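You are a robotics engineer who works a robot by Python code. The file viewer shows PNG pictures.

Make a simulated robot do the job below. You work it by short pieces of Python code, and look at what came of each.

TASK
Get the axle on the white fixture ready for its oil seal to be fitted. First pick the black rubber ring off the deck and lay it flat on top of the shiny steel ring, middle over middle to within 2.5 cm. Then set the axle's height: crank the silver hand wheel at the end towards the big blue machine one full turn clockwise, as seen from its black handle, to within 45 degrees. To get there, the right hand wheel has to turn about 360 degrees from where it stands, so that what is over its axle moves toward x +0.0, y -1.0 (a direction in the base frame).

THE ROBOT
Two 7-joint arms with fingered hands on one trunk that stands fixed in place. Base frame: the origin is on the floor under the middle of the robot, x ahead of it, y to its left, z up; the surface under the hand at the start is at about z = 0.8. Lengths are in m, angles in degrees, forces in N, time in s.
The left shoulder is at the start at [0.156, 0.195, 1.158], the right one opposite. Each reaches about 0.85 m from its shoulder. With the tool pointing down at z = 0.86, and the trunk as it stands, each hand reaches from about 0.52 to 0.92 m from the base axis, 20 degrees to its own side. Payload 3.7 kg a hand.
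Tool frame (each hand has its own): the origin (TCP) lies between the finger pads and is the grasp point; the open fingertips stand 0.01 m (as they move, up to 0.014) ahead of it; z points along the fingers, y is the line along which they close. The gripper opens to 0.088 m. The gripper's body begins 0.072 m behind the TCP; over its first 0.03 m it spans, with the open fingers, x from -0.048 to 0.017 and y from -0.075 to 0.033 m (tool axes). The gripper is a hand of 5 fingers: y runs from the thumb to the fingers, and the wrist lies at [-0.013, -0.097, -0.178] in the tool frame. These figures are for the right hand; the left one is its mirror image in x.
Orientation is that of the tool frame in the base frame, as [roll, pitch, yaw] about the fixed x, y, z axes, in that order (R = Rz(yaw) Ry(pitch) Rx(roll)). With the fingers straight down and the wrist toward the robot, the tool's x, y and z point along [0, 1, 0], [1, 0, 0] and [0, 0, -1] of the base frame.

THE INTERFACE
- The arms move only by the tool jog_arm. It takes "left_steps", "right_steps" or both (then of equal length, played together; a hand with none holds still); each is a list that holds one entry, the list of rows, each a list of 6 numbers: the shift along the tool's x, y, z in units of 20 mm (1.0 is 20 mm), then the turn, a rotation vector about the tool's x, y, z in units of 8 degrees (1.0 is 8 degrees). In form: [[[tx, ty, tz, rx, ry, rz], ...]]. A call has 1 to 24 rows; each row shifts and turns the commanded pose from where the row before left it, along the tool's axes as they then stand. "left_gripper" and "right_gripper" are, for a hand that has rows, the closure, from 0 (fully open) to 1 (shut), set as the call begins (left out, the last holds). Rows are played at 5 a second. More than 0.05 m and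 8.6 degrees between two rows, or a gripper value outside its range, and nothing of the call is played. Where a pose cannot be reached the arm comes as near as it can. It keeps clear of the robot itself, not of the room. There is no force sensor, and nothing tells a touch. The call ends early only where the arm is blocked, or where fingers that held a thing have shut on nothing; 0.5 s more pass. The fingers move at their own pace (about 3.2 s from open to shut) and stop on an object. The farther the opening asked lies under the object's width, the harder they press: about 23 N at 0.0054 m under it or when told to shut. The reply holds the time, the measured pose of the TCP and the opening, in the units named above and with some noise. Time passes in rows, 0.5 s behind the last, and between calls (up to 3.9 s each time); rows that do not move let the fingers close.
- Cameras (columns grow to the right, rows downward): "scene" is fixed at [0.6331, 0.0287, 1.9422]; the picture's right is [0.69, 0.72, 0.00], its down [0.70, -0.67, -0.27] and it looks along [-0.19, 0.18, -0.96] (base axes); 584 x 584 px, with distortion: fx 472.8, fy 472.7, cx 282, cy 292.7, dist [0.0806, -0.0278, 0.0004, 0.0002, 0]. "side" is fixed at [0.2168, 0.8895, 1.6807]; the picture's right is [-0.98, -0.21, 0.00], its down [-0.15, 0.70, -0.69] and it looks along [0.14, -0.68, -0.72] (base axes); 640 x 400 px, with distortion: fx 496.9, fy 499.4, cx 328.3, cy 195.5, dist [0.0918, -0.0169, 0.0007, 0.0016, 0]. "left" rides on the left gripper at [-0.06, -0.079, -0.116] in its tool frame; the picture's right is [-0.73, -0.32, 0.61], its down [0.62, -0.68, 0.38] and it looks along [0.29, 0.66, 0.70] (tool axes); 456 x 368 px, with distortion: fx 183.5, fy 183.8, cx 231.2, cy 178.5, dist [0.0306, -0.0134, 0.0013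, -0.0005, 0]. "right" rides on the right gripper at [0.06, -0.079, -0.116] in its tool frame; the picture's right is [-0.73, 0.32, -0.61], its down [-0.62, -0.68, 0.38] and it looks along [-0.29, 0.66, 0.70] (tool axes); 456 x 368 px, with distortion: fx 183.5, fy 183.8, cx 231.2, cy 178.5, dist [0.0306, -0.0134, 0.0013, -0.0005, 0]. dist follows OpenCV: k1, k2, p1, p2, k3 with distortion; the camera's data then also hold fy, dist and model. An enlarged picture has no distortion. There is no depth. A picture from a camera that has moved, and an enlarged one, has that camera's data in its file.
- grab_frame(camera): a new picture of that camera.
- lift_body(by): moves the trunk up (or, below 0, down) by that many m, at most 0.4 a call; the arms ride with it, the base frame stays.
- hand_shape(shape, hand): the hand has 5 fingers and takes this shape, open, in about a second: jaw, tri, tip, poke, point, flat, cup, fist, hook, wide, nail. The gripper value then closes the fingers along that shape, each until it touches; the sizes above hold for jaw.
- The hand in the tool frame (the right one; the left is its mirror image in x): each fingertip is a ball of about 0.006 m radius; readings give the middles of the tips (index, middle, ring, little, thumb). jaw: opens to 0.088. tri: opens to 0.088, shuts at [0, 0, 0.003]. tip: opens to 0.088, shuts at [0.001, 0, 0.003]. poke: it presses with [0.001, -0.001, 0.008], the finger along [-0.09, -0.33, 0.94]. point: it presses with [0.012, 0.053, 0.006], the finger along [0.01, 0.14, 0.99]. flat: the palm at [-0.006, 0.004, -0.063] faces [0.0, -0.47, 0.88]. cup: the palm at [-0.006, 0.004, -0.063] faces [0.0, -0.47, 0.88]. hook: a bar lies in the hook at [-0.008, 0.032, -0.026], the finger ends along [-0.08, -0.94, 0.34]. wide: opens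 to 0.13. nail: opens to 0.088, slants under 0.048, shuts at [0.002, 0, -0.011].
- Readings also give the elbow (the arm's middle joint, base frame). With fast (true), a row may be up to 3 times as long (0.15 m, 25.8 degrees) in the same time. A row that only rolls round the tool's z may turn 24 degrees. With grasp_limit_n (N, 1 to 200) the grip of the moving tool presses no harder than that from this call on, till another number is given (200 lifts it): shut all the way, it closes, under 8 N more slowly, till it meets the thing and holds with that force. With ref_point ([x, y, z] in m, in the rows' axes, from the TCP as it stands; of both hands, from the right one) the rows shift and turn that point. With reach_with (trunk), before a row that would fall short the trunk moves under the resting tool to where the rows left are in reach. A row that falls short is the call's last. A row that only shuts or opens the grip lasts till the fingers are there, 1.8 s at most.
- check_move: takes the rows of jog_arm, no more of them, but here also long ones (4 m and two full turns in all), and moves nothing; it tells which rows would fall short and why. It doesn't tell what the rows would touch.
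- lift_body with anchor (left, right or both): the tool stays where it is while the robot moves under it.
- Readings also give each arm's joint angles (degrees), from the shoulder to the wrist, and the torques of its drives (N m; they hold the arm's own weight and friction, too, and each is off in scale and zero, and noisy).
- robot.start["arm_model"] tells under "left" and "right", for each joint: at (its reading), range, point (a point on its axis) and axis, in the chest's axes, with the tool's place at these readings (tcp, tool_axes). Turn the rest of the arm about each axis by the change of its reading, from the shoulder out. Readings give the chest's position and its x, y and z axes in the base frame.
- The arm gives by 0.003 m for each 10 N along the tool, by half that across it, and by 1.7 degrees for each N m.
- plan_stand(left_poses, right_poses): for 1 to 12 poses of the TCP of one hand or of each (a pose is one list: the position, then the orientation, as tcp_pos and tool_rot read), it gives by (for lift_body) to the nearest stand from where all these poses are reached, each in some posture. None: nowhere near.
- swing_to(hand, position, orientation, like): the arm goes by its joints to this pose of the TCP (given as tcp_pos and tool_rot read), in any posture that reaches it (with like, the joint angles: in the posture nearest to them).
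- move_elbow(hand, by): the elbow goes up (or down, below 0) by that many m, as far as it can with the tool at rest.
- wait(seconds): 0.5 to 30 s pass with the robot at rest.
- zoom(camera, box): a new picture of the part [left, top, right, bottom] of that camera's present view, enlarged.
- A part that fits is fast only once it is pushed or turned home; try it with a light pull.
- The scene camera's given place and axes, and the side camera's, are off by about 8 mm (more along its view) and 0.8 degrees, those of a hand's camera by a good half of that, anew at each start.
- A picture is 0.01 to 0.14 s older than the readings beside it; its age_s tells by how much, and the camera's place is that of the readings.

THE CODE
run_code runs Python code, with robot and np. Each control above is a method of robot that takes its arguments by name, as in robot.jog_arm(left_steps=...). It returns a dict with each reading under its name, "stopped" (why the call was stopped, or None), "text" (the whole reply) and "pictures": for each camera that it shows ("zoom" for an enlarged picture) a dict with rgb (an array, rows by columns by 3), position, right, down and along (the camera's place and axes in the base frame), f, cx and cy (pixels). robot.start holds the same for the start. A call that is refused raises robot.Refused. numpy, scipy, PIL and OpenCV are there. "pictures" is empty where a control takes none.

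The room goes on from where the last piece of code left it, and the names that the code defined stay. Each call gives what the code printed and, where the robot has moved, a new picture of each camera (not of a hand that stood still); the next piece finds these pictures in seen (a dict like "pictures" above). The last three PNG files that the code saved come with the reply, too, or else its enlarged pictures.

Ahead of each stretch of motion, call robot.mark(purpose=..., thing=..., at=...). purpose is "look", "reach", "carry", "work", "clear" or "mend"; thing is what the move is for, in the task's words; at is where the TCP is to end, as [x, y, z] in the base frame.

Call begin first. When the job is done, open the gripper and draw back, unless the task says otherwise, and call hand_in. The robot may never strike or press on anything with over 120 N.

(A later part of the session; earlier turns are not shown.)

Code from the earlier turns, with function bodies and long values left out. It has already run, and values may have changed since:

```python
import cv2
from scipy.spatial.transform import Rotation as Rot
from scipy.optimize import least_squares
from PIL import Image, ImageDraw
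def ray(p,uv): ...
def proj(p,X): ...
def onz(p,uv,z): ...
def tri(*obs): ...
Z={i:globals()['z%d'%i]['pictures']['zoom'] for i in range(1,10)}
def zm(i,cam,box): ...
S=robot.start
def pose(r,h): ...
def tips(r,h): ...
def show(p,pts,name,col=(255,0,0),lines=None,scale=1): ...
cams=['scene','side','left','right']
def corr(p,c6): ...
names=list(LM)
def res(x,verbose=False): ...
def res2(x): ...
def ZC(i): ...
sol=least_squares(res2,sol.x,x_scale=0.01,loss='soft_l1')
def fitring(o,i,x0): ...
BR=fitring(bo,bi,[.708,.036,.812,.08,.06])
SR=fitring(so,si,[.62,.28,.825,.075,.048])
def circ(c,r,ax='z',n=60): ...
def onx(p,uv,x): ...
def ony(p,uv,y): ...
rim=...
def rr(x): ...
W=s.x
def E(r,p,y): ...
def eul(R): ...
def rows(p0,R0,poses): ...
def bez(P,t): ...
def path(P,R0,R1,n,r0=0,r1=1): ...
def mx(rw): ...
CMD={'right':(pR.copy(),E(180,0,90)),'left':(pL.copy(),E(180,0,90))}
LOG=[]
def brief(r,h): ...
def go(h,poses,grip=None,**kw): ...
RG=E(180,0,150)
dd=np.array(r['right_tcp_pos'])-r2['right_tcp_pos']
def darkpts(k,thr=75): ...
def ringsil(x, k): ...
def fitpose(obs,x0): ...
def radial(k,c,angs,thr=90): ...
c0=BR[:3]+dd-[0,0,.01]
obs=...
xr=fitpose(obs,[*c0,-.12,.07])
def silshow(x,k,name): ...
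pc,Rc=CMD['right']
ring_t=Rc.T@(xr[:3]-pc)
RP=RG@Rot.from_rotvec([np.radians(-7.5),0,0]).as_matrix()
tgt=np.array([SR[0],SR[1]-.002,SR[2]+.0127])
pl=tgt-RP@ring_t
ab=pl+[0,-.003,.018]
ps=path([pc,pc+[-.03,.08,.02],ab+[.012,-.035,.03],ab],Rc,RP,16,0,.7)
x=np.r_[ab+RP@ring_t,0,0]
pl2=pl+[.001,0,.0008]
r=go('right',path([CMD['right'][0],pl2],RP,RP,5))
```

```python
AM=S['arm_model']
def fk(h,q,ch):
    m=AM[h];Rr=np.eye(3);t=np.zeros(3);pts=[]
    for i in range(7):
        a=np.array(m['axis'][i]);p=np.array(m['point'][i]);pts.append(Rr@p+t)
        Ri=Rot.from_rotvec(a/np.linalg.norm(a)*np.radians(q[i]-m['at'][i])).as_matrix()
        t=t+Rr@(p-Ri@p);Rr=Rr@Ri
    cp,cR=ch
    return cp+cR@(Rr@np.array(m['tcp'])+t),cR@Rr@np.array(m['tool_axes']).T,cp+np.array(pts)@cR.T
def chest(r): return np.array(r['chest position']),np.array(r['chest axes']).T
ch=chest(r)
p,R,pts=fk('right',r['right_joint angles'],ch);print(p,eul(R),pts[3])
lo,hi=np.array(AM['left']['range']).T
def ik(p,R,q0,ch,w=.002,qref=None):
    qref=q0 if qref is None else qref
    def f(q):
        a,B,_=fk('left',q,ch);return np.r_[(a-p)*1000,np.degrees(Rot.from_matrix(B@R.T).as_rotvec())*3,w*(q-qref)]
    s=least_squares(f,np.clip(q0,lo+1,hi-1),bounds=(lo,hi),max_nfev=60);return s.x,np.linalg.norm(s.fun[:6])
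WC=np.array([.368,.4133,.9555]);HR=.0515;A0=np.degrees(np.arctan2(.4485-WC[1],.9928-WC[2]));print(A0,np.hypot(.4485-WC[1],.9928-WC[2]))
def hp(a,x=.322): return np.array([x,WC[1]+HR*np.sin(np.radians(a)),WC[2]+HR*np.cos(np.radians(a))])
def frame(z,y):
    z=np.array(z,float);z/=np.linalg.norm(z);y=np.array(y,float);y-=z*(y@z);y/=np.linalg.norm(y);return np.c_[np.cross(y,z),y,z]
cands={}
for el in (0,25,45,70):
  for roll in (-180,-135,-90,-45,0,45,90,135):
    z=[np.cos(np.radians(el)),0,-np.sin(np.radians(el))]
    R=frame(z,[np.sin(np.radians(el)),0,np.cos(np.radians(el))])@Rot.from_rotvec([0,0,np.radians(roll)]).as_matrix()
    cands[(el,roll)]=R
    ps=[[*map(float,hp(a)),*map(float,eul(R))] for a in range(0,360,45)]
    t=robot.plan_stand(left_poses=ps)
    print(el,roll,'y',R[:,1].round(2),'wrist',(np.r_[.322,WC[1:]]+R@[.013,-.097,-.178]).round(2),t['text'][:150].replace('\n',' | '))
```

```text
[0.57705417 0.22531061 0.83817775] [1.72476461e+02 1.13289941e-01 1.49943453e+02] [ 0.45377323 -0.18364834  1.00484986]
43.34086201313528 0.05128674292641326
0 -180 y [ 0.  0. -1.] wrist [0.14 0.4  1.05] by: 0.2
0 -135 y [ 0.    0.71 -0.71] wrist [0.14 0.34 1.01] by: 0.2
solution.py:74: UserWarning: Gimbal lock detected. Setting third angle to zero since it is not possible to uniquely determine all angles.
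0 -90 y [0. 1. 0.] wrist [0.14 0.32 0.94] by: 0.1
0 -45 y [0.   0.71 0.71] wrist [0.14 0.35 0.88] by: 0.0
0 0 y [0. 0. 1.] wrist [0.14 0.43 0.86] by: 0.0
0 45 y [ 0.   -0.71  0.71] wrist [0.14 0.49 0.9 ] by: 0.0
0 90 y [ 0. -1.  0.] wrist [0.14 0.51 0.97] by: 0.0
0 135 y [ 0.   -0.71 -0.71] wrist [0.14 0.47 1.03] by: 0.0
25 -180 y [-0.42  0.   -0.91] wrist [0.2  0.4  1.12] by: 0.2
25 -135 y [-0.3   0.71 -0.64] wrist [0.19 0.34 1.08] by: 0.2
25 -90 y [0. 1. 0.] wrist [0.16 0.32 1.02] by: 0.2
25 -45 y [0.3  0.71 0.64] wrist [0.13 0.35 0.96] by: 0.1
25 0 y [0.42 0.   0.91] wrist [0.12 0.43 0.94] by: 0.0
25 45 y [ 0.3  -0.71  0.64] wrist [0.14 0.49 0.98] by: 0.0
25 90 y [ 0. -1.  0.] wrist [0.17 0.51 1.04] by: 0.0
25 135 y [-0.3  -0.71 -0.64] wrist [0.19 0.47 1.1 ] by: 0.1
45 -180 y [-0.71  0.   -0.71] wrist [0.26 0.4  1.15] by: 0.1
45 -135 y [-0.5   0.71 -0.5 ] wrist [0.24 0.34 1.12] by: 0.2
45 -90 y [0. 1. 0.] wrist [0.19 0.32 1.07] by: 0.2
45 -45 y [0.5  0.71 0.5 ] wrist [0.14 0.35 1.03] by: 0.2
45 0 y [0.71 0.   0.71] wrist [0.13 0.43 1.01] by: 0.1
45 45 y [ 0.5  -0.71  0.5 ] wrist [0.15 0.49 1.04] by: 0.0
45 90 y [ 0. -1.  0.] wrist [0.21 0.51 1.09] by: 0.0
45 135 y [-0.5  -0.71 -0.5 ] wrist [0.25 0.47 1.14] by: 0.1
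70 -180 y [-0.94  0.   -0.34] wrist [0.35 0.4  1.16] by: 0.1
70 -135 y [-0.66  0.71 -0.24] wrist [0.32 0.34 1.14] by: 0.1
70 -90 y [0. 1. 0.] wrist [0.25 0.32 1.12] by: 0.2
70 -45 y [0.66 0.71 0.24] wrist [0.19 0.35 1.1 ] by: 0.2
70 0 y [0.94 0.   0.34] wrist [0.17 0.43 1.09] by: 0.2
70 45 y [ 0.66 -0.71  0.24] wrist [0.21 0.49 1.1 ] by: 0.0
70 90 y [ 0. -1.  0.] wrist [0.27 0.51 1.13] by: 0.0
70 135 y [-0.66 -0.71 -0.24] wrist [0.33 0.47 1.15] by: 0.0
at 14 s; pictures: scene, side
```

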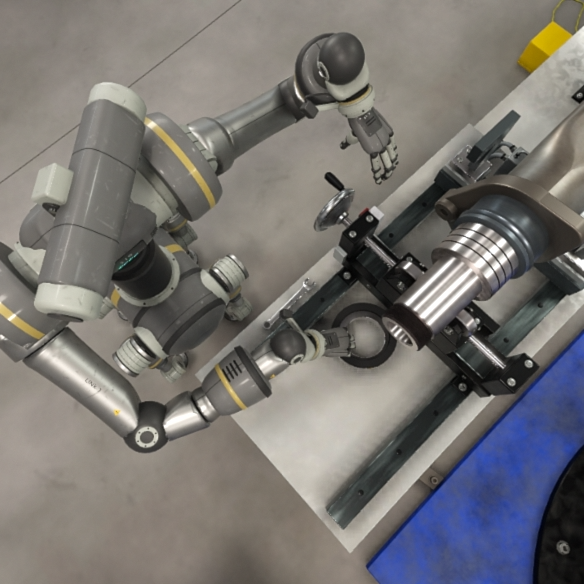

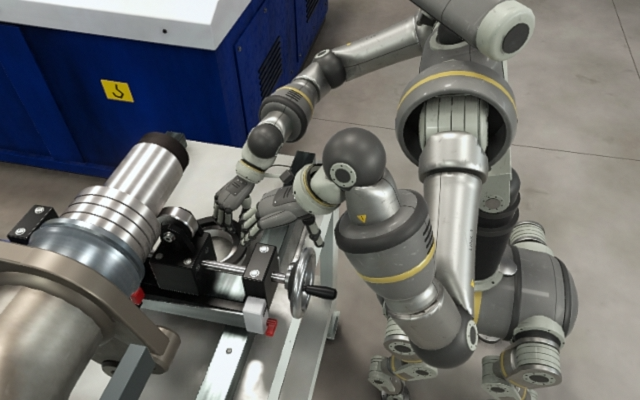

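```python
import warnings;warnings.filterwarnings('ignore')
q0=np.array(r['left_joint angles']);pL,RL=CMD['left']
def RH(el,roll,az=0):
    z=[np.cos(np.radians(el)),0,-np.sin(np.radians(el))]
    return E(0,0,az)@frame(z,[np.sin(np.radians(el)),0,np.cos(np.radians(el))])@Rot.from_rotvec([0,0,np.radians(roll)]).as_matrix()
np.set_printoptions(suppress=True,linewidth=160)
for el,roll in [(0,0),(0,30),(0,50),(0,70),(0,90),(0,110)]:
    R=RH(el,roll);pre=hp(A0,.275)
    ap=path([pL,pL+[-.06,.03,0],pre+[-.05,.02,.03],pre],RL,R,10,0,.95)
    ci=[(hp(A0-a,.325),R) for a in range(0,361,30)]
    q=q0.copy();Q=[];er=[]
    for p,Rk in ap+ci:
        q,e=ik(p,Rk,q,ch,w=.01);Q.append(q);er.append(e)
    Q=np.array(Q)
    print(el,roll,'err',np.round(max(er[:10]),1),np.round(max(er[10:]),1));print('  min',Q[10:].min(0).round(0),'max',Q[10:].max(0).round(0),'elbow',fk('left',Q[10],ch)[2][3].round(2), 'appr q4 max',Q[:10,3].max().round(0))
    print('  ',robot.check_move(left_steps=[rows(pL,RL,ap+ci)])['text'][:400])
```

```text
0 0 err 0.0 0.0
  min [  46.  -19.  115.  107.  110. -115.  -74.] max [  54.   -3.  124.  130.  116. -107.  -56.] elbow [0.31 0.2  0.86] appr q4 max 137.0
   every row is in reach
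left fingertips at the last pose, as now bent (base frame): [[0.327, 0.444, 1.042], [0.328, 0.458, 1.043], [0.325, 0.472, 1.043], [0.309, 0.485, 1.041], [0.326, 0.449, 0.943]]
0 30 err 0.0 0.0
  min [  31.  -17.  100.  103.  118. -115. -102.] max [  42.    1.  109.  126.  122. -106.  -80.] elbow [0.26 0.23 0.84] appr q4 max 137.0
   every row is in reach
left fingertips at the last pose, as now bent (base frame): [[0.327, 0.42, 1.033], [0.328, 0.431, 1.04], [0.325, 0.444, 1.047], [0.309, 0.456, 1.052], [0.326, 0.474, 0.949]]
0 50 err 0.0 0.0
  min [  22.  -14.   93.  103.  121. -115. -121.] max [  31.    4.   99.  126.  125. -106.  -99.] elbow [0.21 0.25 0.83] appr q4 max 137.0
   every row is in reach
left fingertips at the last pose, as now bent (base frame): [[0.328, 0.408, 1.02], [0.329, 0.416, 1.032], [0.326, 0.425, 1.043], [0.31, 0.435, 1.051], [0.327, 0.487, 0.961]]
0 70 err 0.0 0.0
  min [  15.  -10.   87.  105.  118. -115. -139.] max [  20.    8.   91.  128.  124. -108. -118.] elbow [0.15 0.27 0.83] appr q4 max 137.0
   every row is in reach
left fingertips at the last pose, as now bent (base frame): [[0.327, 0.401, 1.005], [0.328, 0.405, 1.018], [0.325, 0.409, 1.031], [0.309, 0.416, 1.043], [0.326, 0.496, 0.976]]
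0 90 err 0.0 0.0
  min [  11.   -7.   84.  110.  111. -115. -155.] max [  12.   11.   88.  132.  121. -109. -135.] elbow [0.11 0.29 0.84] appr q4 max 138.0
   every row is in reach
left fingertips at the last pose, as now bent (base frame): [[0.327, 0.4, 0.988], [0.328, 0.399, 1.002], [0.326, 0.399, 1.016], [0.31, 0.401, 1.029], [0.327, 0.499, 0.993]]
0 110 err 0.0 0.0
  min [   7.   -6.   83.  115.  104. -114. -171.] max [   8.   13.   87.  137.  115. -109. -150.] elbow [0.08 0.3  0.85] appr q4 max 139.0
   every row is in reach
left fingertips at the last pose, as now bent (base frame): [[0.327, 0.404, 0.971], [0.328, 0.399, 0.984], [0.325, 0.394, 0.997], [0.309, 0.391, 1.01], [0.326, 0.496, 1.01]]
at 14 s; pictures: scene, side
```

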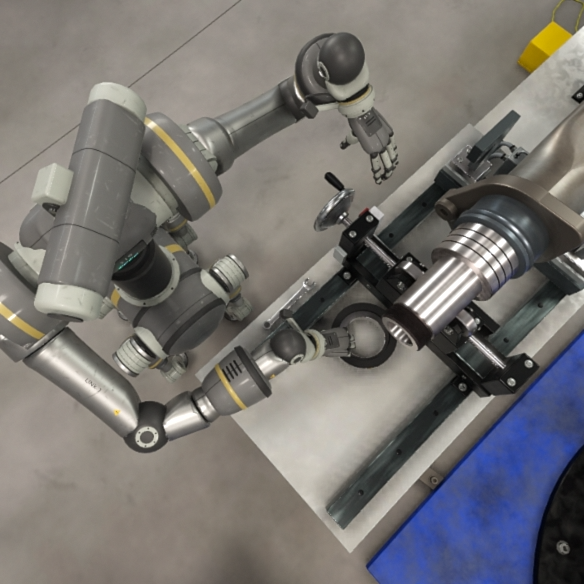

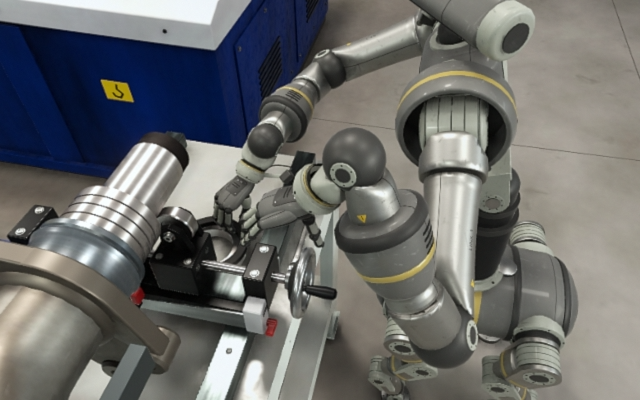

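```python
def ik_q1(p,R,q0,ch,q1):
    def f(q):
        a,B,_=fk('left',q,ch);return np.r_[(a-p)*1000,np.degrees(Rot.from_matrix(B@R.T).as_rotvec())*3,.3*(q[0]-q1)]
    s=least_squares(f,np.clip(q0,lo+1,hi-1),bounds=(lo,hi),max_nfev=80);return s.x,np.linalg.norm(s.fun[:6])
for roll in (30,60,90,120):
    R=RH(0,roll);p=np.r_[.325,WC[1:]];q=np.array([15,0,88,118,115,-110,-70-roll*.8])
    print('roll',roll)
    for q1 in (10,-5,-20,-35,-45,-55,-64):
        q,e=ik_q1(p,R,q,ch,q1);print('   ',q.round(0),round(e,2),fk('left',q,ch)[2][3].round(2))
for x in LOG: print(x['right_joint angles'],x['right_elbow'])
```

```text
roll 30
    [  10.   -9.   82.  115.  133.  -91. -108.] 0.0 [0.1  0.17 0.83]
    [  -5.   -5.   69.  115.  143.  -80. -121.] 0.0 [0.02 0.19 0.85]
    [ -20.    3.   57.  115.  158.  -71. -137.] 0.0 [-0.05  0.23  0.9 ]
    [ -25.    6.   52.  115.  164.  -68. -144.] 0.28 [-0.07  0.26  0.92]
    [ -26.    6.   52.  115.  164.  -68. -144.] 0.56 [-0.07  0.26  0.92]
    [ -26.    6.   52.  115.  164.  -68. -144.] 0.85 [-0.07  0.26  0.92]
    [ -26.    6.   52.  115.  164.  -68. -144.] 1.11 [-0.07  0.26  0.92]
roll 60
    [  10.   -2.   83.  116.  127. -103. -127.] 0.0 [0.1  0.21 0.83]
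    [  -5.    1.   72.  116.  135.  -90. -138.] 0.0 [0.02 0.23 0.86]
    [ -20.    7.   62.  116.  146.  -79. -151.] 0.0 [-0.05  0.26  0.9 ]
    [ -35.   17.   53.  116.  161.  -70. -168.] 0.0 [-0.09  0.31  0.97]
    [ -38.   19.   51.  116.  164.  -69. -172.] 0.27 [-0.1   0.33  0.98]
    [ -38.   19.   51.  116.  164.  -69. -172.] 0.63 [-0.1   0.33  0.98]
    [ -38.   19.   51.  116.  164.  -69. -172.] 0.86 [-0.1   0.33  0.98]
roll 90
    [  10.    2.   85.  121.  117. -111. -146.] 0.0 [0.1  0.24 0.83]
    [  -5.    5.   76.  121.  123.  -97. -154.] 0.0 [0.02 0.25 0.86]
    [ -20.   10.   68.  121.  131.  -83. -164.] 0.0 [-0.05  0.28  0.91]
    [ -30.   14.   63.  121.  138.  -76. -172.] 0.27 [-0.08  0.3   0.95]
    [ -30.   14.   63.  121.  138.  -75. -172.] 0.76 [-0.08  0.3   0.95]
    [ -30.   14.   63.  121.  138.  -75. -172.] 1.25 [-0.08  0.3   0.95]
    [ -30.   14.   63.  121.  138.  -75. -172.] 1.69 [-0.08  0.3   0.95]
roll 120
    [   9.    4.   86.  129.  104. -115. -167.] 0.02 [0.09 0.25 0.83]
    [  -5.    6.   79.  129.  109. -100. -171.] 0.0 [0.02 0.26 0.86]
    [  -8.    6.   78.  130.  110.  -97. -172.] 1.32 [0.   0.26 0.87]
    [ -10.    7.   77.  130.  111.  -95. -172.] 2.74 [-0.01  0.26  0.87]
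    [ -11.    7.   76.  130.  111.  -94. -172.] 3.67 [-0.01  0.27  0.88]
    [ -12.    8.   76.  130.  111.  -93. -172.] 4.58 [-0.02  0.27  0.88]
    [ -13.    8.   76.  130.  112.  -92. -172.] 5.39 [-0.02  0.27  0.88]
[89.1, 31.6, -78.9, 87.3, 76.1, -51.6, -7.3] [0.4321, -0.3453, 1.0507]
[85.1, 30.0, -79.6, 83.4, 74.5, -47.9, -10.1] [0.4297, -0.338, 1.0338]
[85.1, 30.1, -79.6, 83.4, 74.6, -47.9, -10.3] [0.4297, -0.338, 1.0338]
[90.5, 30.5, -78.8, 89.2, 74.8, -53.2, -3.7] [0.4414, -0.3389, 1.0581]
[84.7, 4.1, -83.4, 88.7, 43.9, -52.9, 28.3] [0.4569, -0.1886, 1.0126]
[83.3, 3.2, -84.0, 86.2, 43.0, -51.1, 27.5] [0.4555, -0.1856, 1.0055]
at 14 s; pictures: none, as the robot has not moved
```

```python
pc,Rc=CMD['right'];end=np.array([.56,.09,.98])
robot.mark(purpose='clear',thing='black rubber ring',at=[float(a) for a in end])
r=go('right',[(pc,Rc)],grip=.58)
r=go('right',path([pc,pc+[0,0,.07],pc+[0,-.02,.12],end],Rc,E(180,0,140),13,.2,1),grip=0.0);r5=r
zm(41,'scene',[312,290,410,388]);zm(42,'left',[275,80,385,180]);zm(43,'side',[160,195,267,262])
```

```text
max row (np.float64(0.0), np.float64(0.0)) 1
t 15.8 stopped None
  right tcp_pos [0.5781, 0.2242, 0.8386]
  right tool_rot [172.5, 0.1, 150.0]
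  right grip_width 0.0383
  right fingertips [[0.0043, 0.0252, 0.0023], [-0.0087, 0.0235, 0.0032], [-0.0233, 0.026, -0.0004], [-0.0355, 0.0258, -0.0098], [-0.0007, -0.0255, 0.0025]]
  right joint angles [83.3, 3.2, -84.0, 86.1, 43.0, -51.1, 27.4]
  right joint torques [17.64, -2.36, 6.76, 3.6, -0.36, 0.59, -0.01]
  right elbow [0.4539, -0.1844, 1.0018]
  cmd [0.5758 0.2253 0.8378] [172.5   0.  150. ] chest [0.1382, 0.0001, 1.1652]
max row (np.float64(0.0246), np.float64(1.75)) 13
t 18.9 stopped None
  right tcp_pos [0.5609, 0.0899, 0.9795]
  right tool_rot [179.8, -0.2, 140.1]
  right grip_width 0.0834
  right fingertips [[0.0058, 0.0497, 0.0015], [-0.0086, 0.0502, 0.0026], [-0.0227, 0.0496, -0.0003], [-0.0371, 0.048, -0.0176], [-0.0001, -0.0504, 0.0008]]
  right joint angles [95.9, 21.4, -73.7, 112.5, 58.3, -75.3, 37.7]
  right joint torques [17.88, 0.51, 6.89, 1.09, -0.4, 0.58, -0.02]
  right elbow [0.4686, -0.2901, 1.0826]
  cmd [0.56 0.09 0.98] [180.   0. 140.] chest [0.1379, -0.0, 1.1655]
at 19 s; pictures: scene, right, side, 100_zoom.png, 101_zoom.png, 102_zoom.png
```

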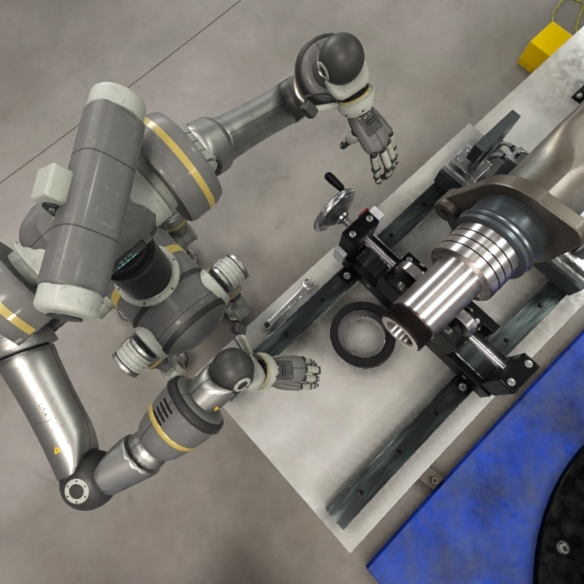

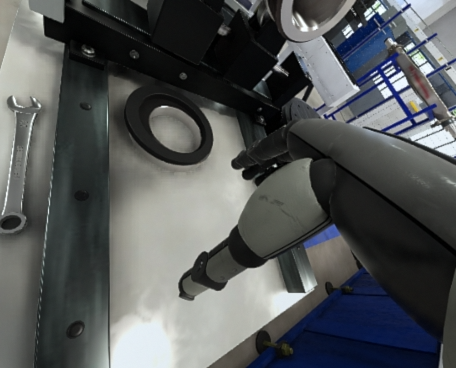

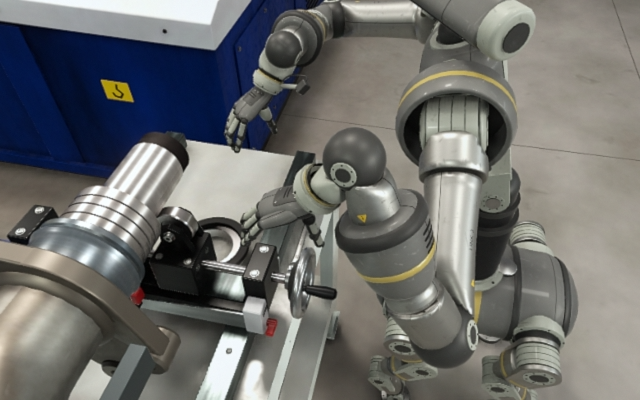

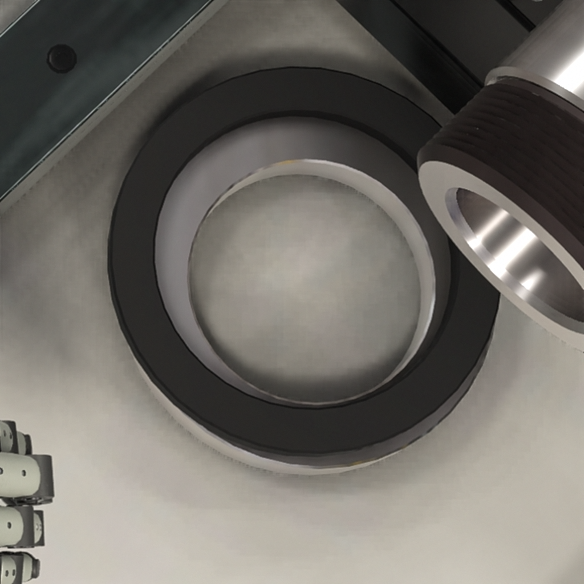

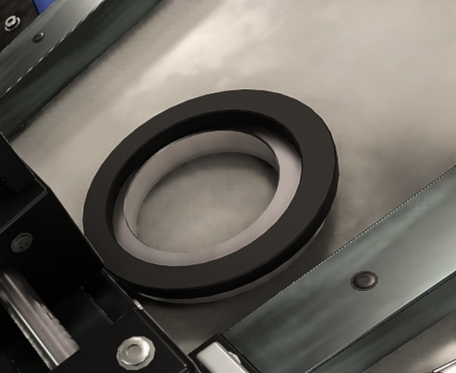

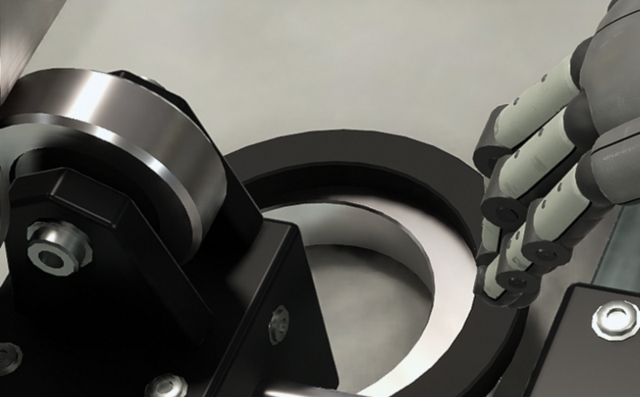

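```python
obs=[(41,'o',300,67),(41,'o',107,260),(41,'o',163,122),(41,'o',310,456),(41,'i',305,408),(41,'i',155,255),(41,'i',298,117),(41,'i',200,366),(41,'o',168,400),
     (42,'o',245,89),(42,'o',339,170),(42,'o',83,215),(42,'o',180,296),(42,'i',185,267),(42,'i',302,170),(42,'i',240,118),
     (43,'o',340,129),(43,'i',340,195)]
xf=fitpose(obs,[*tgt,0,0]);print('offset mm',((xf[:2]-SR[:2])*1000).round(1))
show(ZC(41),None,'a.png',lines=[circ(SR[:3],SR[4]),circ(xf[:3],.0775)])
RK=RH(0,55);pL,RL=CMD['left']
pre=hp(A0,.275)-.002*RK[:,0]
ap=path([pL,pL+[-.06,.03,-.005],pre+[-.045,.015,.025],pre],RL,RK,22,0,.95)
rw=rows(pL,RL,ap);print(mx(rw));print(robot.check_move(left_steps=[rw])['text'])
# clearance of the hand's box to wheel, handle and block
box=np.array([[x,y,z] for x in np.linspace(-.02,.048,4) for y in np.linspace(-.057,.062,7) for z in np.linspace(-.109,.009,5)]+[[-.06,-.079,-.116]])
ob=np.r_[circ(WC,.0524,'x'),[hp(A0,x) for x in np.linspace(.313,.36,6)]]
print([round(np.linalg.norm((p+box@R.T)[:,None]-ob[None],axis=2).min()-.01,3) for p,R in ap])
ci=[(hp(A0-a,.325),RK) for a in range(0,361,30)]
print(robot.check_move(left_steps=[rows(pL,RL,ap[1::2]+ci)])['text'])
```

```text
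[0.6083 0.2847 0.8417] [ 0.4 -0.5] rms 1.4
offset mm [-7.5  2. ]
(np.float64(0.0132), np.float64(7.11))
every row is in reach
left fingertips at the last pose, as now bent (base frame): [[0.278, 0.405, 1.015], [0.279, 0.412, 1.027], [0.276, 0.42, 1.039], [0.26, 0.429, 1.048], [0.277, 0.489, 0.963]]
[np.float64(0.099), np.float64(0.098), np.float64(0.097), np.float64(0.095), np.float64(0.092), np.float64(0.086), np.float64(0.079), np.float64(0.073), np.float64(0.066), np.float64(0.059), np.float64(0.054), np.float64(0.048), np.float64(0.043), np.float64(0.04), np.float64(0.037), np.float64(0.035), np.float64(0.033), np.float64(0.032), np.float64(0.029), np.float64(0.025), np.float64(0.021), np.float64(0.019)]
every row is in reach
left fingertips at the last pose, as now bent (base frame): [[0.327, 0.406, 1.017], [0.328, 0.413, 1.029], [0.325, 0.421, 1.04], [0.309, 0.43, 1.05], [0.326, 0.49, 0.964]]
at 19 s; pictures: scene, side, a.png
```

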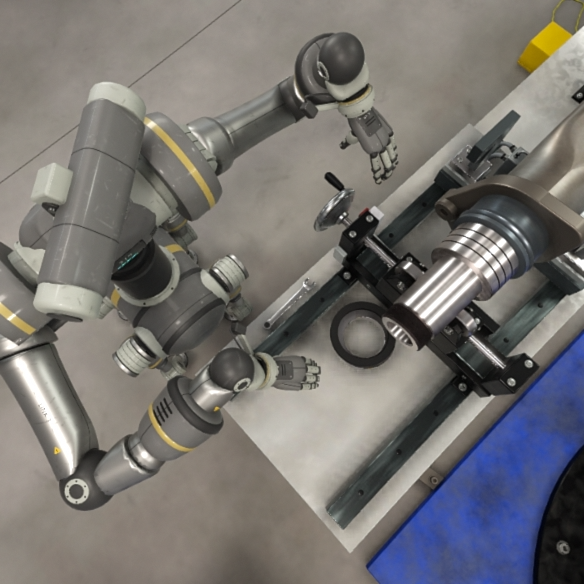

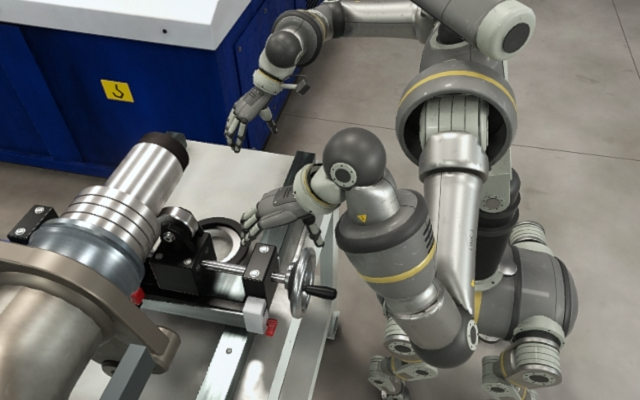

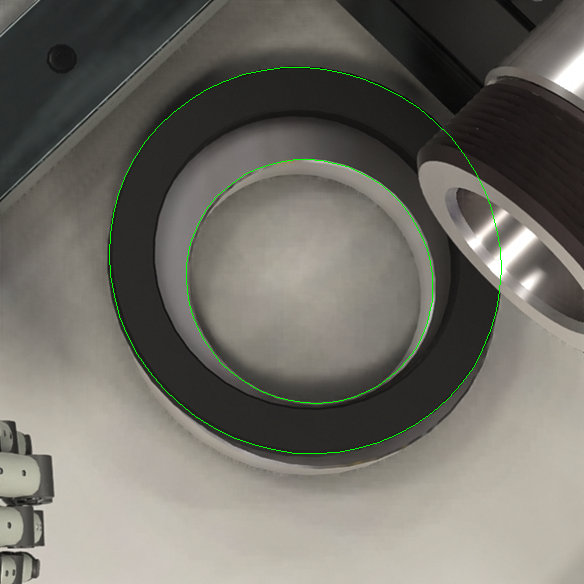

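```python
gr=hp(A0,.325)-.002*RK[:,0]
robot.mark(purpose='reach',thing='black handle of the silver hand wheel',at=[float(a) for a in gr])
r=go('left',ap,grip=.48);r6=r
t6=tips(r,'left');L=[np.array([hp(A0,.303),hp(A0,.356)]),circ(WC,.0524,'x')]
zm(44,'left',[160,90,400,290]);zm(45,'scene',[285,130,383,228]);zm(46,'side',[275,250,395,325])
show(ZC(44),t6,'a.png',lines=L,scale=1.8);show(ZC(45),t6,'b.png',lines=L,scale=1.3);show(ZC(46),t6,'c.png',lines=L,scale=1.3)
```

```text
max row (np.float64(0.0132), np.float64(7.11)) 22
t 23.7 stopped None
  left tcp_pos [0.2771, 0.4468, 0.992]
  left tool_rot [90.2, -54.8, 89.6]
  left grip_width 0.0458
  left fingertips [[-0.0055, 0.0292, 0.0043], [0.0094, 0.0277, 0.0029], [0.0229, 0.0302, 0.0008], [0.0353, 0.0308, -0.0104], [-0.0002, -0.0304, 0.0041]]
  left joint angles [7.5, 3.6, 91.2, 113.0, 135.3, -102.8, -116.2]
  left joint torques [-1.66, 7.25, 2.1, 5.65, 0.51, 0.52, -0.15]
  left elbow [0.0799, 0.2461, 0.8388]
  cmd [0.275  0.4475 0.9913] [ 90. -55.  90.] chest [0.1374, 0.0001, 1.1656]
at 24 s; pictures: scene, left, side, a.png, b.png, c.png
```

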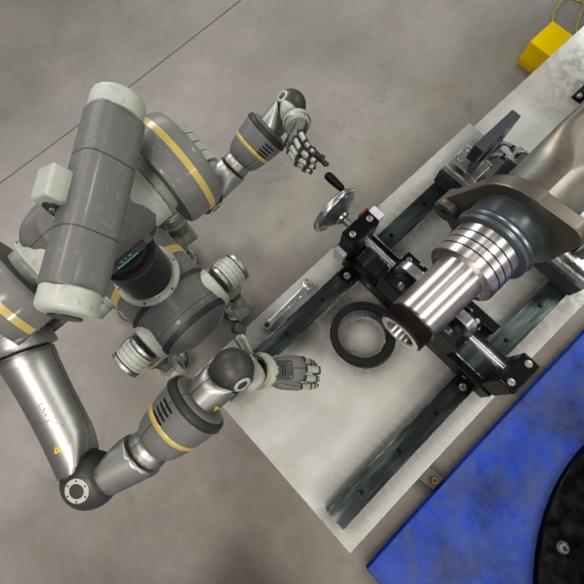

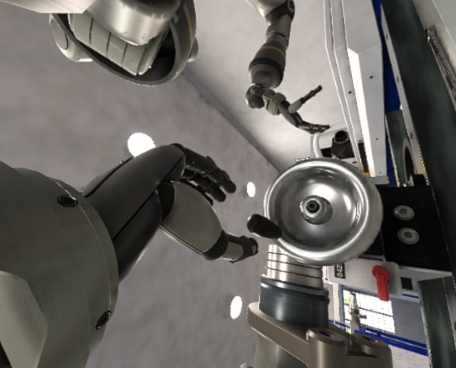

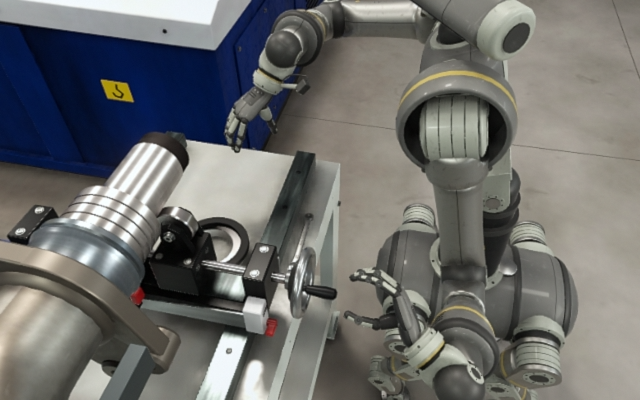

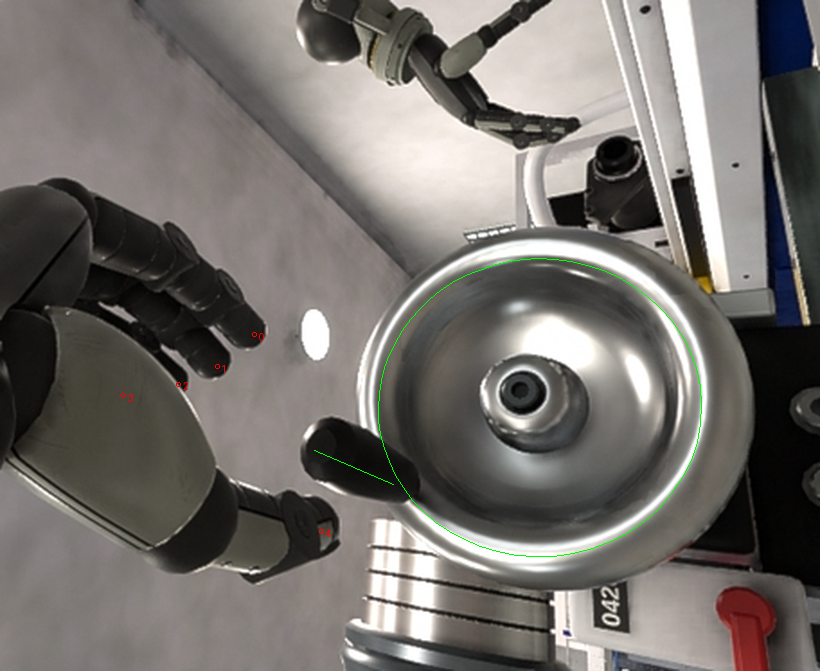

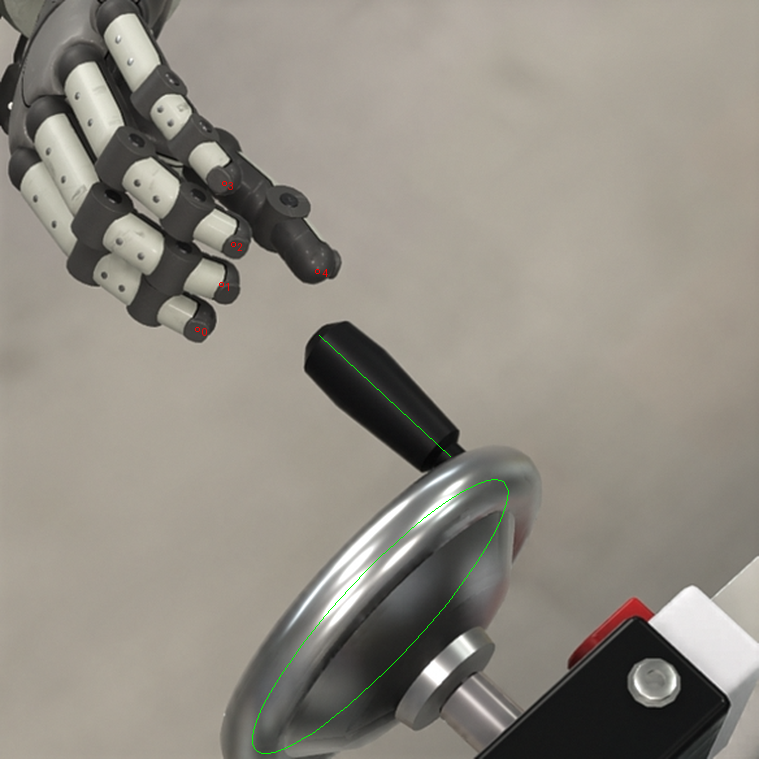

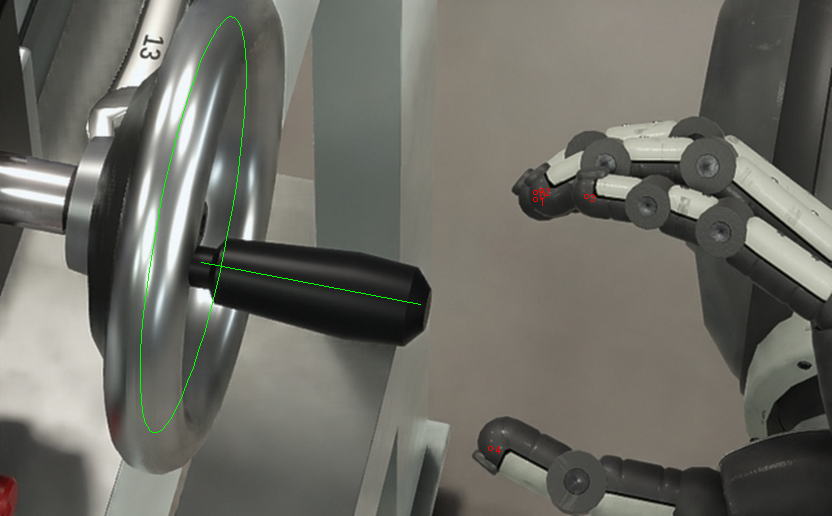

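```python
KN2=[(45,199/1.3,324/1.3,t6[0]),(45,224/1.3,287/1.3,t6[1]),(45,234/1.3,243/1.3,t6[2]),(45,221/1.3,180/1.3,t6[3]),(45,318/1.3,266/1.3,t6[4]),
     (46,496/1.3,439/1.3,t6[4]),(46,590/1.3,199/1.3,t6[3]),(46,540/1.3,196/1.3,t6[2]),
     (44,247/1.8,331/1.8,t6[0]),(44,211/1.8,361/1.8,t6[1]),(44,318/1.8,525/1.8,t6[4])]
rim2=rim+[(44,545/1.8,227/1.8),(44,357/1.8,400/1.8),(44,754/1.8,400/1.8),(44,550/1.8,590/1.8),(44,415/1.8,278/1.8),(46,150/1.3,474/1.3),(46,104/1.3,380/1.3),(45,495/1.3,446/1.3),(45,541/1.3,495/1.3)]
tipo=[(45,319/1.3,334/1.3),(46,428/1.3,306/1.3),(44,319/1.8,446/1.8)]
nx=len(sol.x)
def res3(x):
    C={c:x[6*k:6*k+6] for k,c in enumerate(cams)};w=x[nx:nx+5];T=x[nx+5:nx+8];n6=x[nx+8:nx+14];out=list(res2(x[:nx]))
    def cam(i):
        q=corr(Z[i],C[Z[i]['cam']]);return corr(q,n6) if i==44 else q
    for i,u,v,P in KN2:
        q=cam(i);out+=list((proj(q,P)[0]-[u,v])/(0.0015*q['f']/np.linalg.norm(P-q['position'])))
    Cc=circ(w[:3],w[3],'x',1440)
    for k,u,v in rim2:
        o,d=ray(cam(k),(u,v));out.append((np.linalg.norm(np.cross(Cc-o,d),axis=1).min()-w[4])/.0005)
    for k,u,v in tipo: out+=list((proj(cam(k),T)[0]-[u,v])/1.5)
    out+=list(n6[:3]/np.radians(.2))+list(n6[3:]/.001)
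    return np.array(out)
s3=least_squares(res3,np.r_[sol.x,W,hp(A0,.302),np.zeros(6)],x_scale=.01,loss='soft_l1',max_nfev=25)
W2=s3.x[nx:nx+5];T2=s3.x[nx+5:nx+8];print(W2.round(4),T2.round(4),np.hypot(*(T2[1:]-W2[1:3])),np.degrees(np.arctan2(*(T2[1:]-W2[1:3]))))
print(s3.fun[-56:].round(1))
for k,c in enumerate(cams): print(c,np.degrees(s3.x[6*k:6*k+3]).round(2),(s3.x[6*k+3:6*k+6]*1000).round(1))
print(dict(zip(names,s3.x[24:nx].reshape(-1,3).round(4))))
zm(47,'left',[320,245,410,315])
```

```text
[0.3681 0.4134 0.9534 0.0529 0.0093] [0.3019 0.4486 0.9906] 0.051221704090528355 43.42573675739012
[ 0.5 -0.5 -1.  -0.1 -0.2  0.7  0.2  0.2  0.3 -0.6  0.8 -0.3 -1.   0.4 -1.5  1.  -0.1  0.7  0.3  0.1  0.4  0.   0.  -0.3 -0.2  0.2 -0.6 -0.7  0.4 -0.  -0.1
  0.7  0.8 -0.4 -0.   0.1 -0.1  0.3  0.5  0.5  0.2 -0.6 -0.3 -0.2 -1.   0.1 -0.7  0.4 -0.7  0.  -0.3 -0.1  0.1  0.2  0.5  0.9]
scene [-0.82 -0.82 -0.12] [ -9.   -4.9 -12. ]
side [ 0.34 -0.31 -0.37] [-1.8  0.7 -5.5]
left [ 0.34  0.35 -0.3 ] [-2.8 -0.8 -9.5]
right [0.27 0.14 0.09] [ 2.8  4.  16.9]
{'label': array([0.6613, 0.2398, 0.8246]), 'boltA': array([0.4446, 0.4389, 0.9948]), 'boltB': array([0.4448, 0.3871, 0.9949]), 'boltC': array([0.875 , 0.4382, 0.995 ]), 'boltD': array([0.8749, 0.3862, 0.9949]), 'n1': array([0.4844, 0.1501, 0.8427]), 'n2': array([0.4851, 0.2703, 0.8427]), 'f0': array([0.8451, 0.0288, 0.8426]), 'f1': array([0.8452, 0.1493, 0.8426]), 'f2': array([0.8459, 0.2696, 0.8426]), 'clamp': array([0.8453, 0.3517, 0.8596]), 'deckc': array([ 0.9211, -0.0743,  0.7954]), 'nr1': array([ 0.5084, -0.0494,  0.8419]), 'nr0': array([ 0.4598, -0.0491,  0.842 ]), 'fr0': array([ 0.8212, -0.0497,  0.8419]), 'fr1': array([ 0.8693, -0.0501,  0.8419]), 'wr': array([0.4311, 0.1354, 0.8023]), 'rb': array([0.5677, 0.4347, 0.987 ]), 'ps1':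 array([0.3787, 0.479 , 1.2218]), 'ps2': array([0.3786, 0.4544, 1.2219])}
at 24 s; pictures: 112_zoom.png
```

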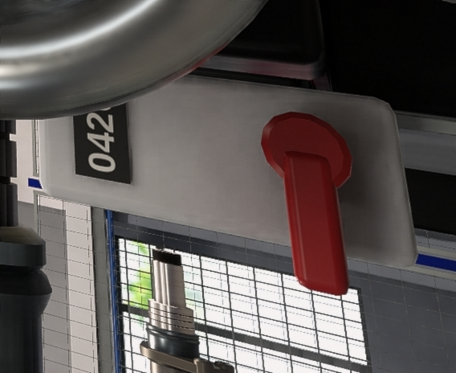

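```python
CC={c:s3.x[6*k:6*k+6] for k,c in enumerate(cams)}
WC=np.array([.368,.4134,.9534]);HR=.0512;A0=43.4
off=np.array([-.0015,.0005,-.0005])-.0015*RK[:,0]
def cp(a): return hp(A0-a,.325)+off
r=go('left',path([CMD['left'][0],cp(0)-[.03,0,0],cp(0)],RK,RK,6));r7=r
r=go('left',[(cp(0),RK)],grip=1.0);r8=r
def look3(a):
    L=[np.array([hp(A0-a,.302),hp(A0-a,.356)]),circ(WC,.0529,'x')];t=tips(LOG[-1],'left')
    zm(48,'left',[180,150,320,265]);zm(49,'scene',[282,140,380,238]);zm(50,'side',[270,245,400,326])
    show(ZC(48),t,'a.png',lines=L,scale=1.5);show(ZC(49),t,'b.png',lines=L,scale=1.1);show(ZC(50),t,'c.png',lines=L,scale=1.2)
look3(0)
```

```text
max row (np.float64(0.0113), np.float64(0.0)) 6
t 25.4 stopped None
  left tcp_pos [0.3244, 0.448, 0.9884]
  left tool_rot [90.2, -54.8, 89.6]
  left grip_width 0.0458
  left fingertips [[-0.0055, 0.0292, 0.0043], [0.0094, 0.0277, 0.0029], [0.0229, 0.0302, 0.0008], [0.0353, 0.0308, -0.0104], [-0.0002, -0.0304, 0.0041]]
  left joint angles [11.8, 4.3, 85.6, 113.4, 129.0, -99.6, -117.4]
  left joint torques [-0.43, 7.94, 1.98, 5.9, 0.55, 0.53, -0.14]
  left elbow [0.1078, 0.2479, 0.8336]
  cmd [0.3235 0.4482 0.9889] [ 90. -55.  90.] chest [0.1378, 0.0001, 1.1655]
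max row (np.float64(0.0), np.float64(0.0)) 1
t 27.5 stopped None
  left tcp_pos [0.3249, 0.4482, 0.9881]
  left tool_rot [90.2, -54.7, 89.7]
  left grip_width 0.0073
  left fingertips [[-0.0062, 0.0111, 0.0041], [0.0102, 0.0093, 0.0033], [0.0232, 0.0032, -0.0002], [0.0356, 0.005, -0.0101], [0.0008, -0.0115, 0.0021]]
  left joint angles [11.9, 4.3, 85.6, 113.4, 129.0, -99.6, -117.4]
  left joint torques [-0.26, 8.28, 1.97, 5.69, 0.86, 0.32, -0.16]
  left elbow [0.1047, 0.2517, 0.8308]
  cmd [0.3235 0.4482 0.9889] [ 90. -55.  90.] chest [0.1379, 0.0002, 1.1655]
at 27 s; pictures: scene, left, side, a.png, b.png, c.png
```

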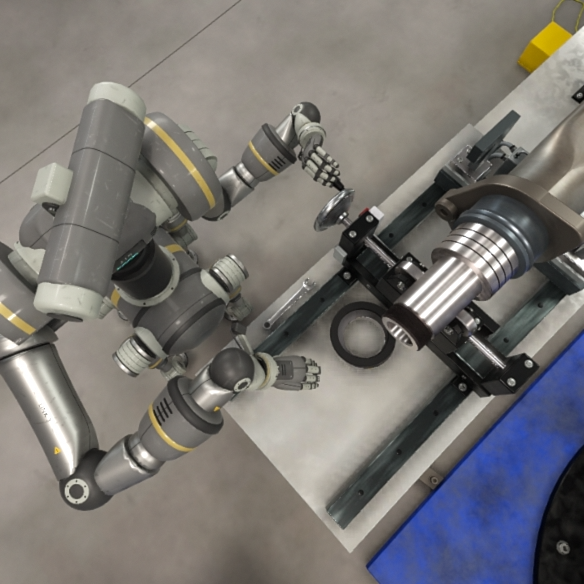

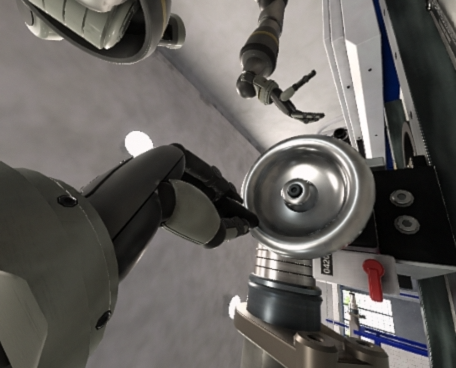

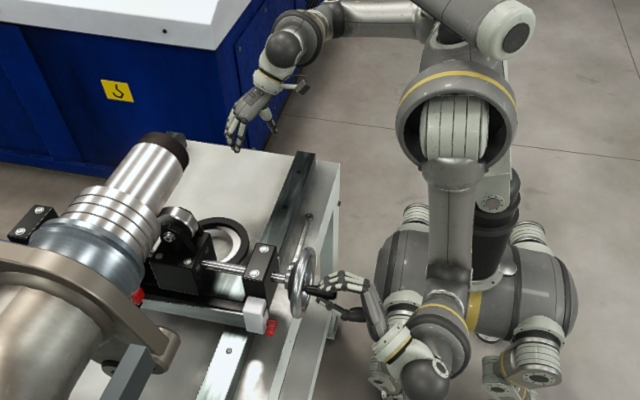

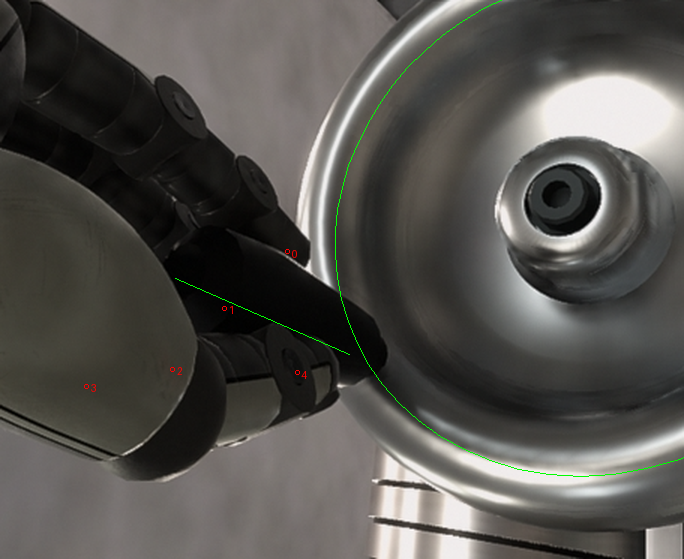

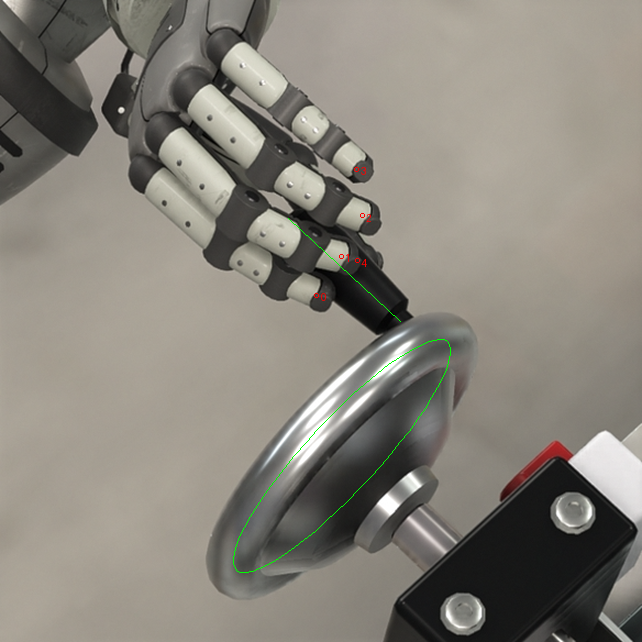

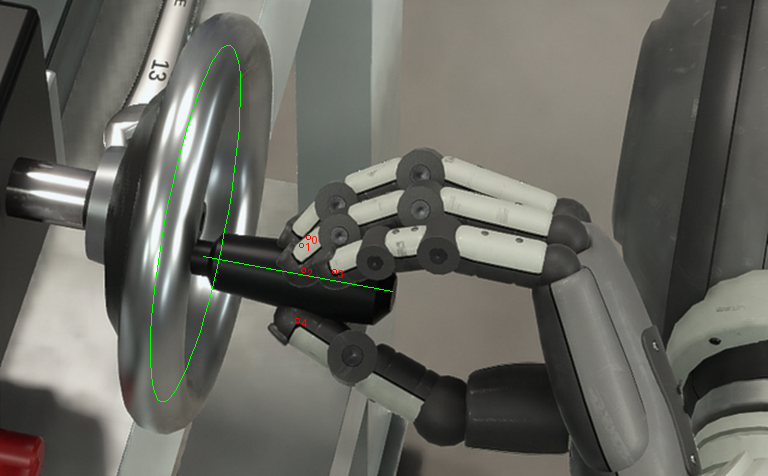

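```python
robot.mark(purpose='work',thing='silver hand wheel',at=[float(a) for a in cp(360)])
ps=[(cp(a),RK) for a in (3,9,16,24,32,40)]
print(robot.check_move(left_steps=[rows(*CMD['left'],[(cp(a),RK) for a in range(15,361,15)])])['text'])
r=go('left',ps);r9=r
look3(40)
```

```text
every row is in reach
left fingertips at the last pose, as now bent (base frame): [[0.328, 0.436, 0.99], [0.327, 0.446, 1.003], [0.324, 0.458, 1.01], [0.314, 0.465, 1.021], [0.326, 0.458, 0.982]]
max row (np.float64(0.0071), np.float64(0.0)) 6
t 29.1 stopped None
  left tcp_pos [0.3247, 0.4225, 1.0022]
  left tool_rot [90.1, -54.8, 90.4]
  left grip_width 0.0047
  left fingertips [[-0.0055, 0.0022, 0.0017], [0.0089, 0.0057, 0.0008], [0.0233, 0.0035, 0.0004], [0.0356, 0.005, -0.0101], [0.0084, -0.0183, 0.0026]]
  left joint angles [11.7, 0.4, 85.9, 120.4, 129.1, -97.4, -115.2]
  left joint torques [0.31, 4.59, -1.68, 10.48, 3.0, -2.3, 0.26]
  left elbow [0.1061, 0.2259, 0.8298]
  cmd [0.3235 0.4161 1.0028] [ 90. -55.  90.] chest [0.1383, 0.0018, 1.1663]
at 29 s; pictures: scene, left, side, a.png, b.png, c.png
```

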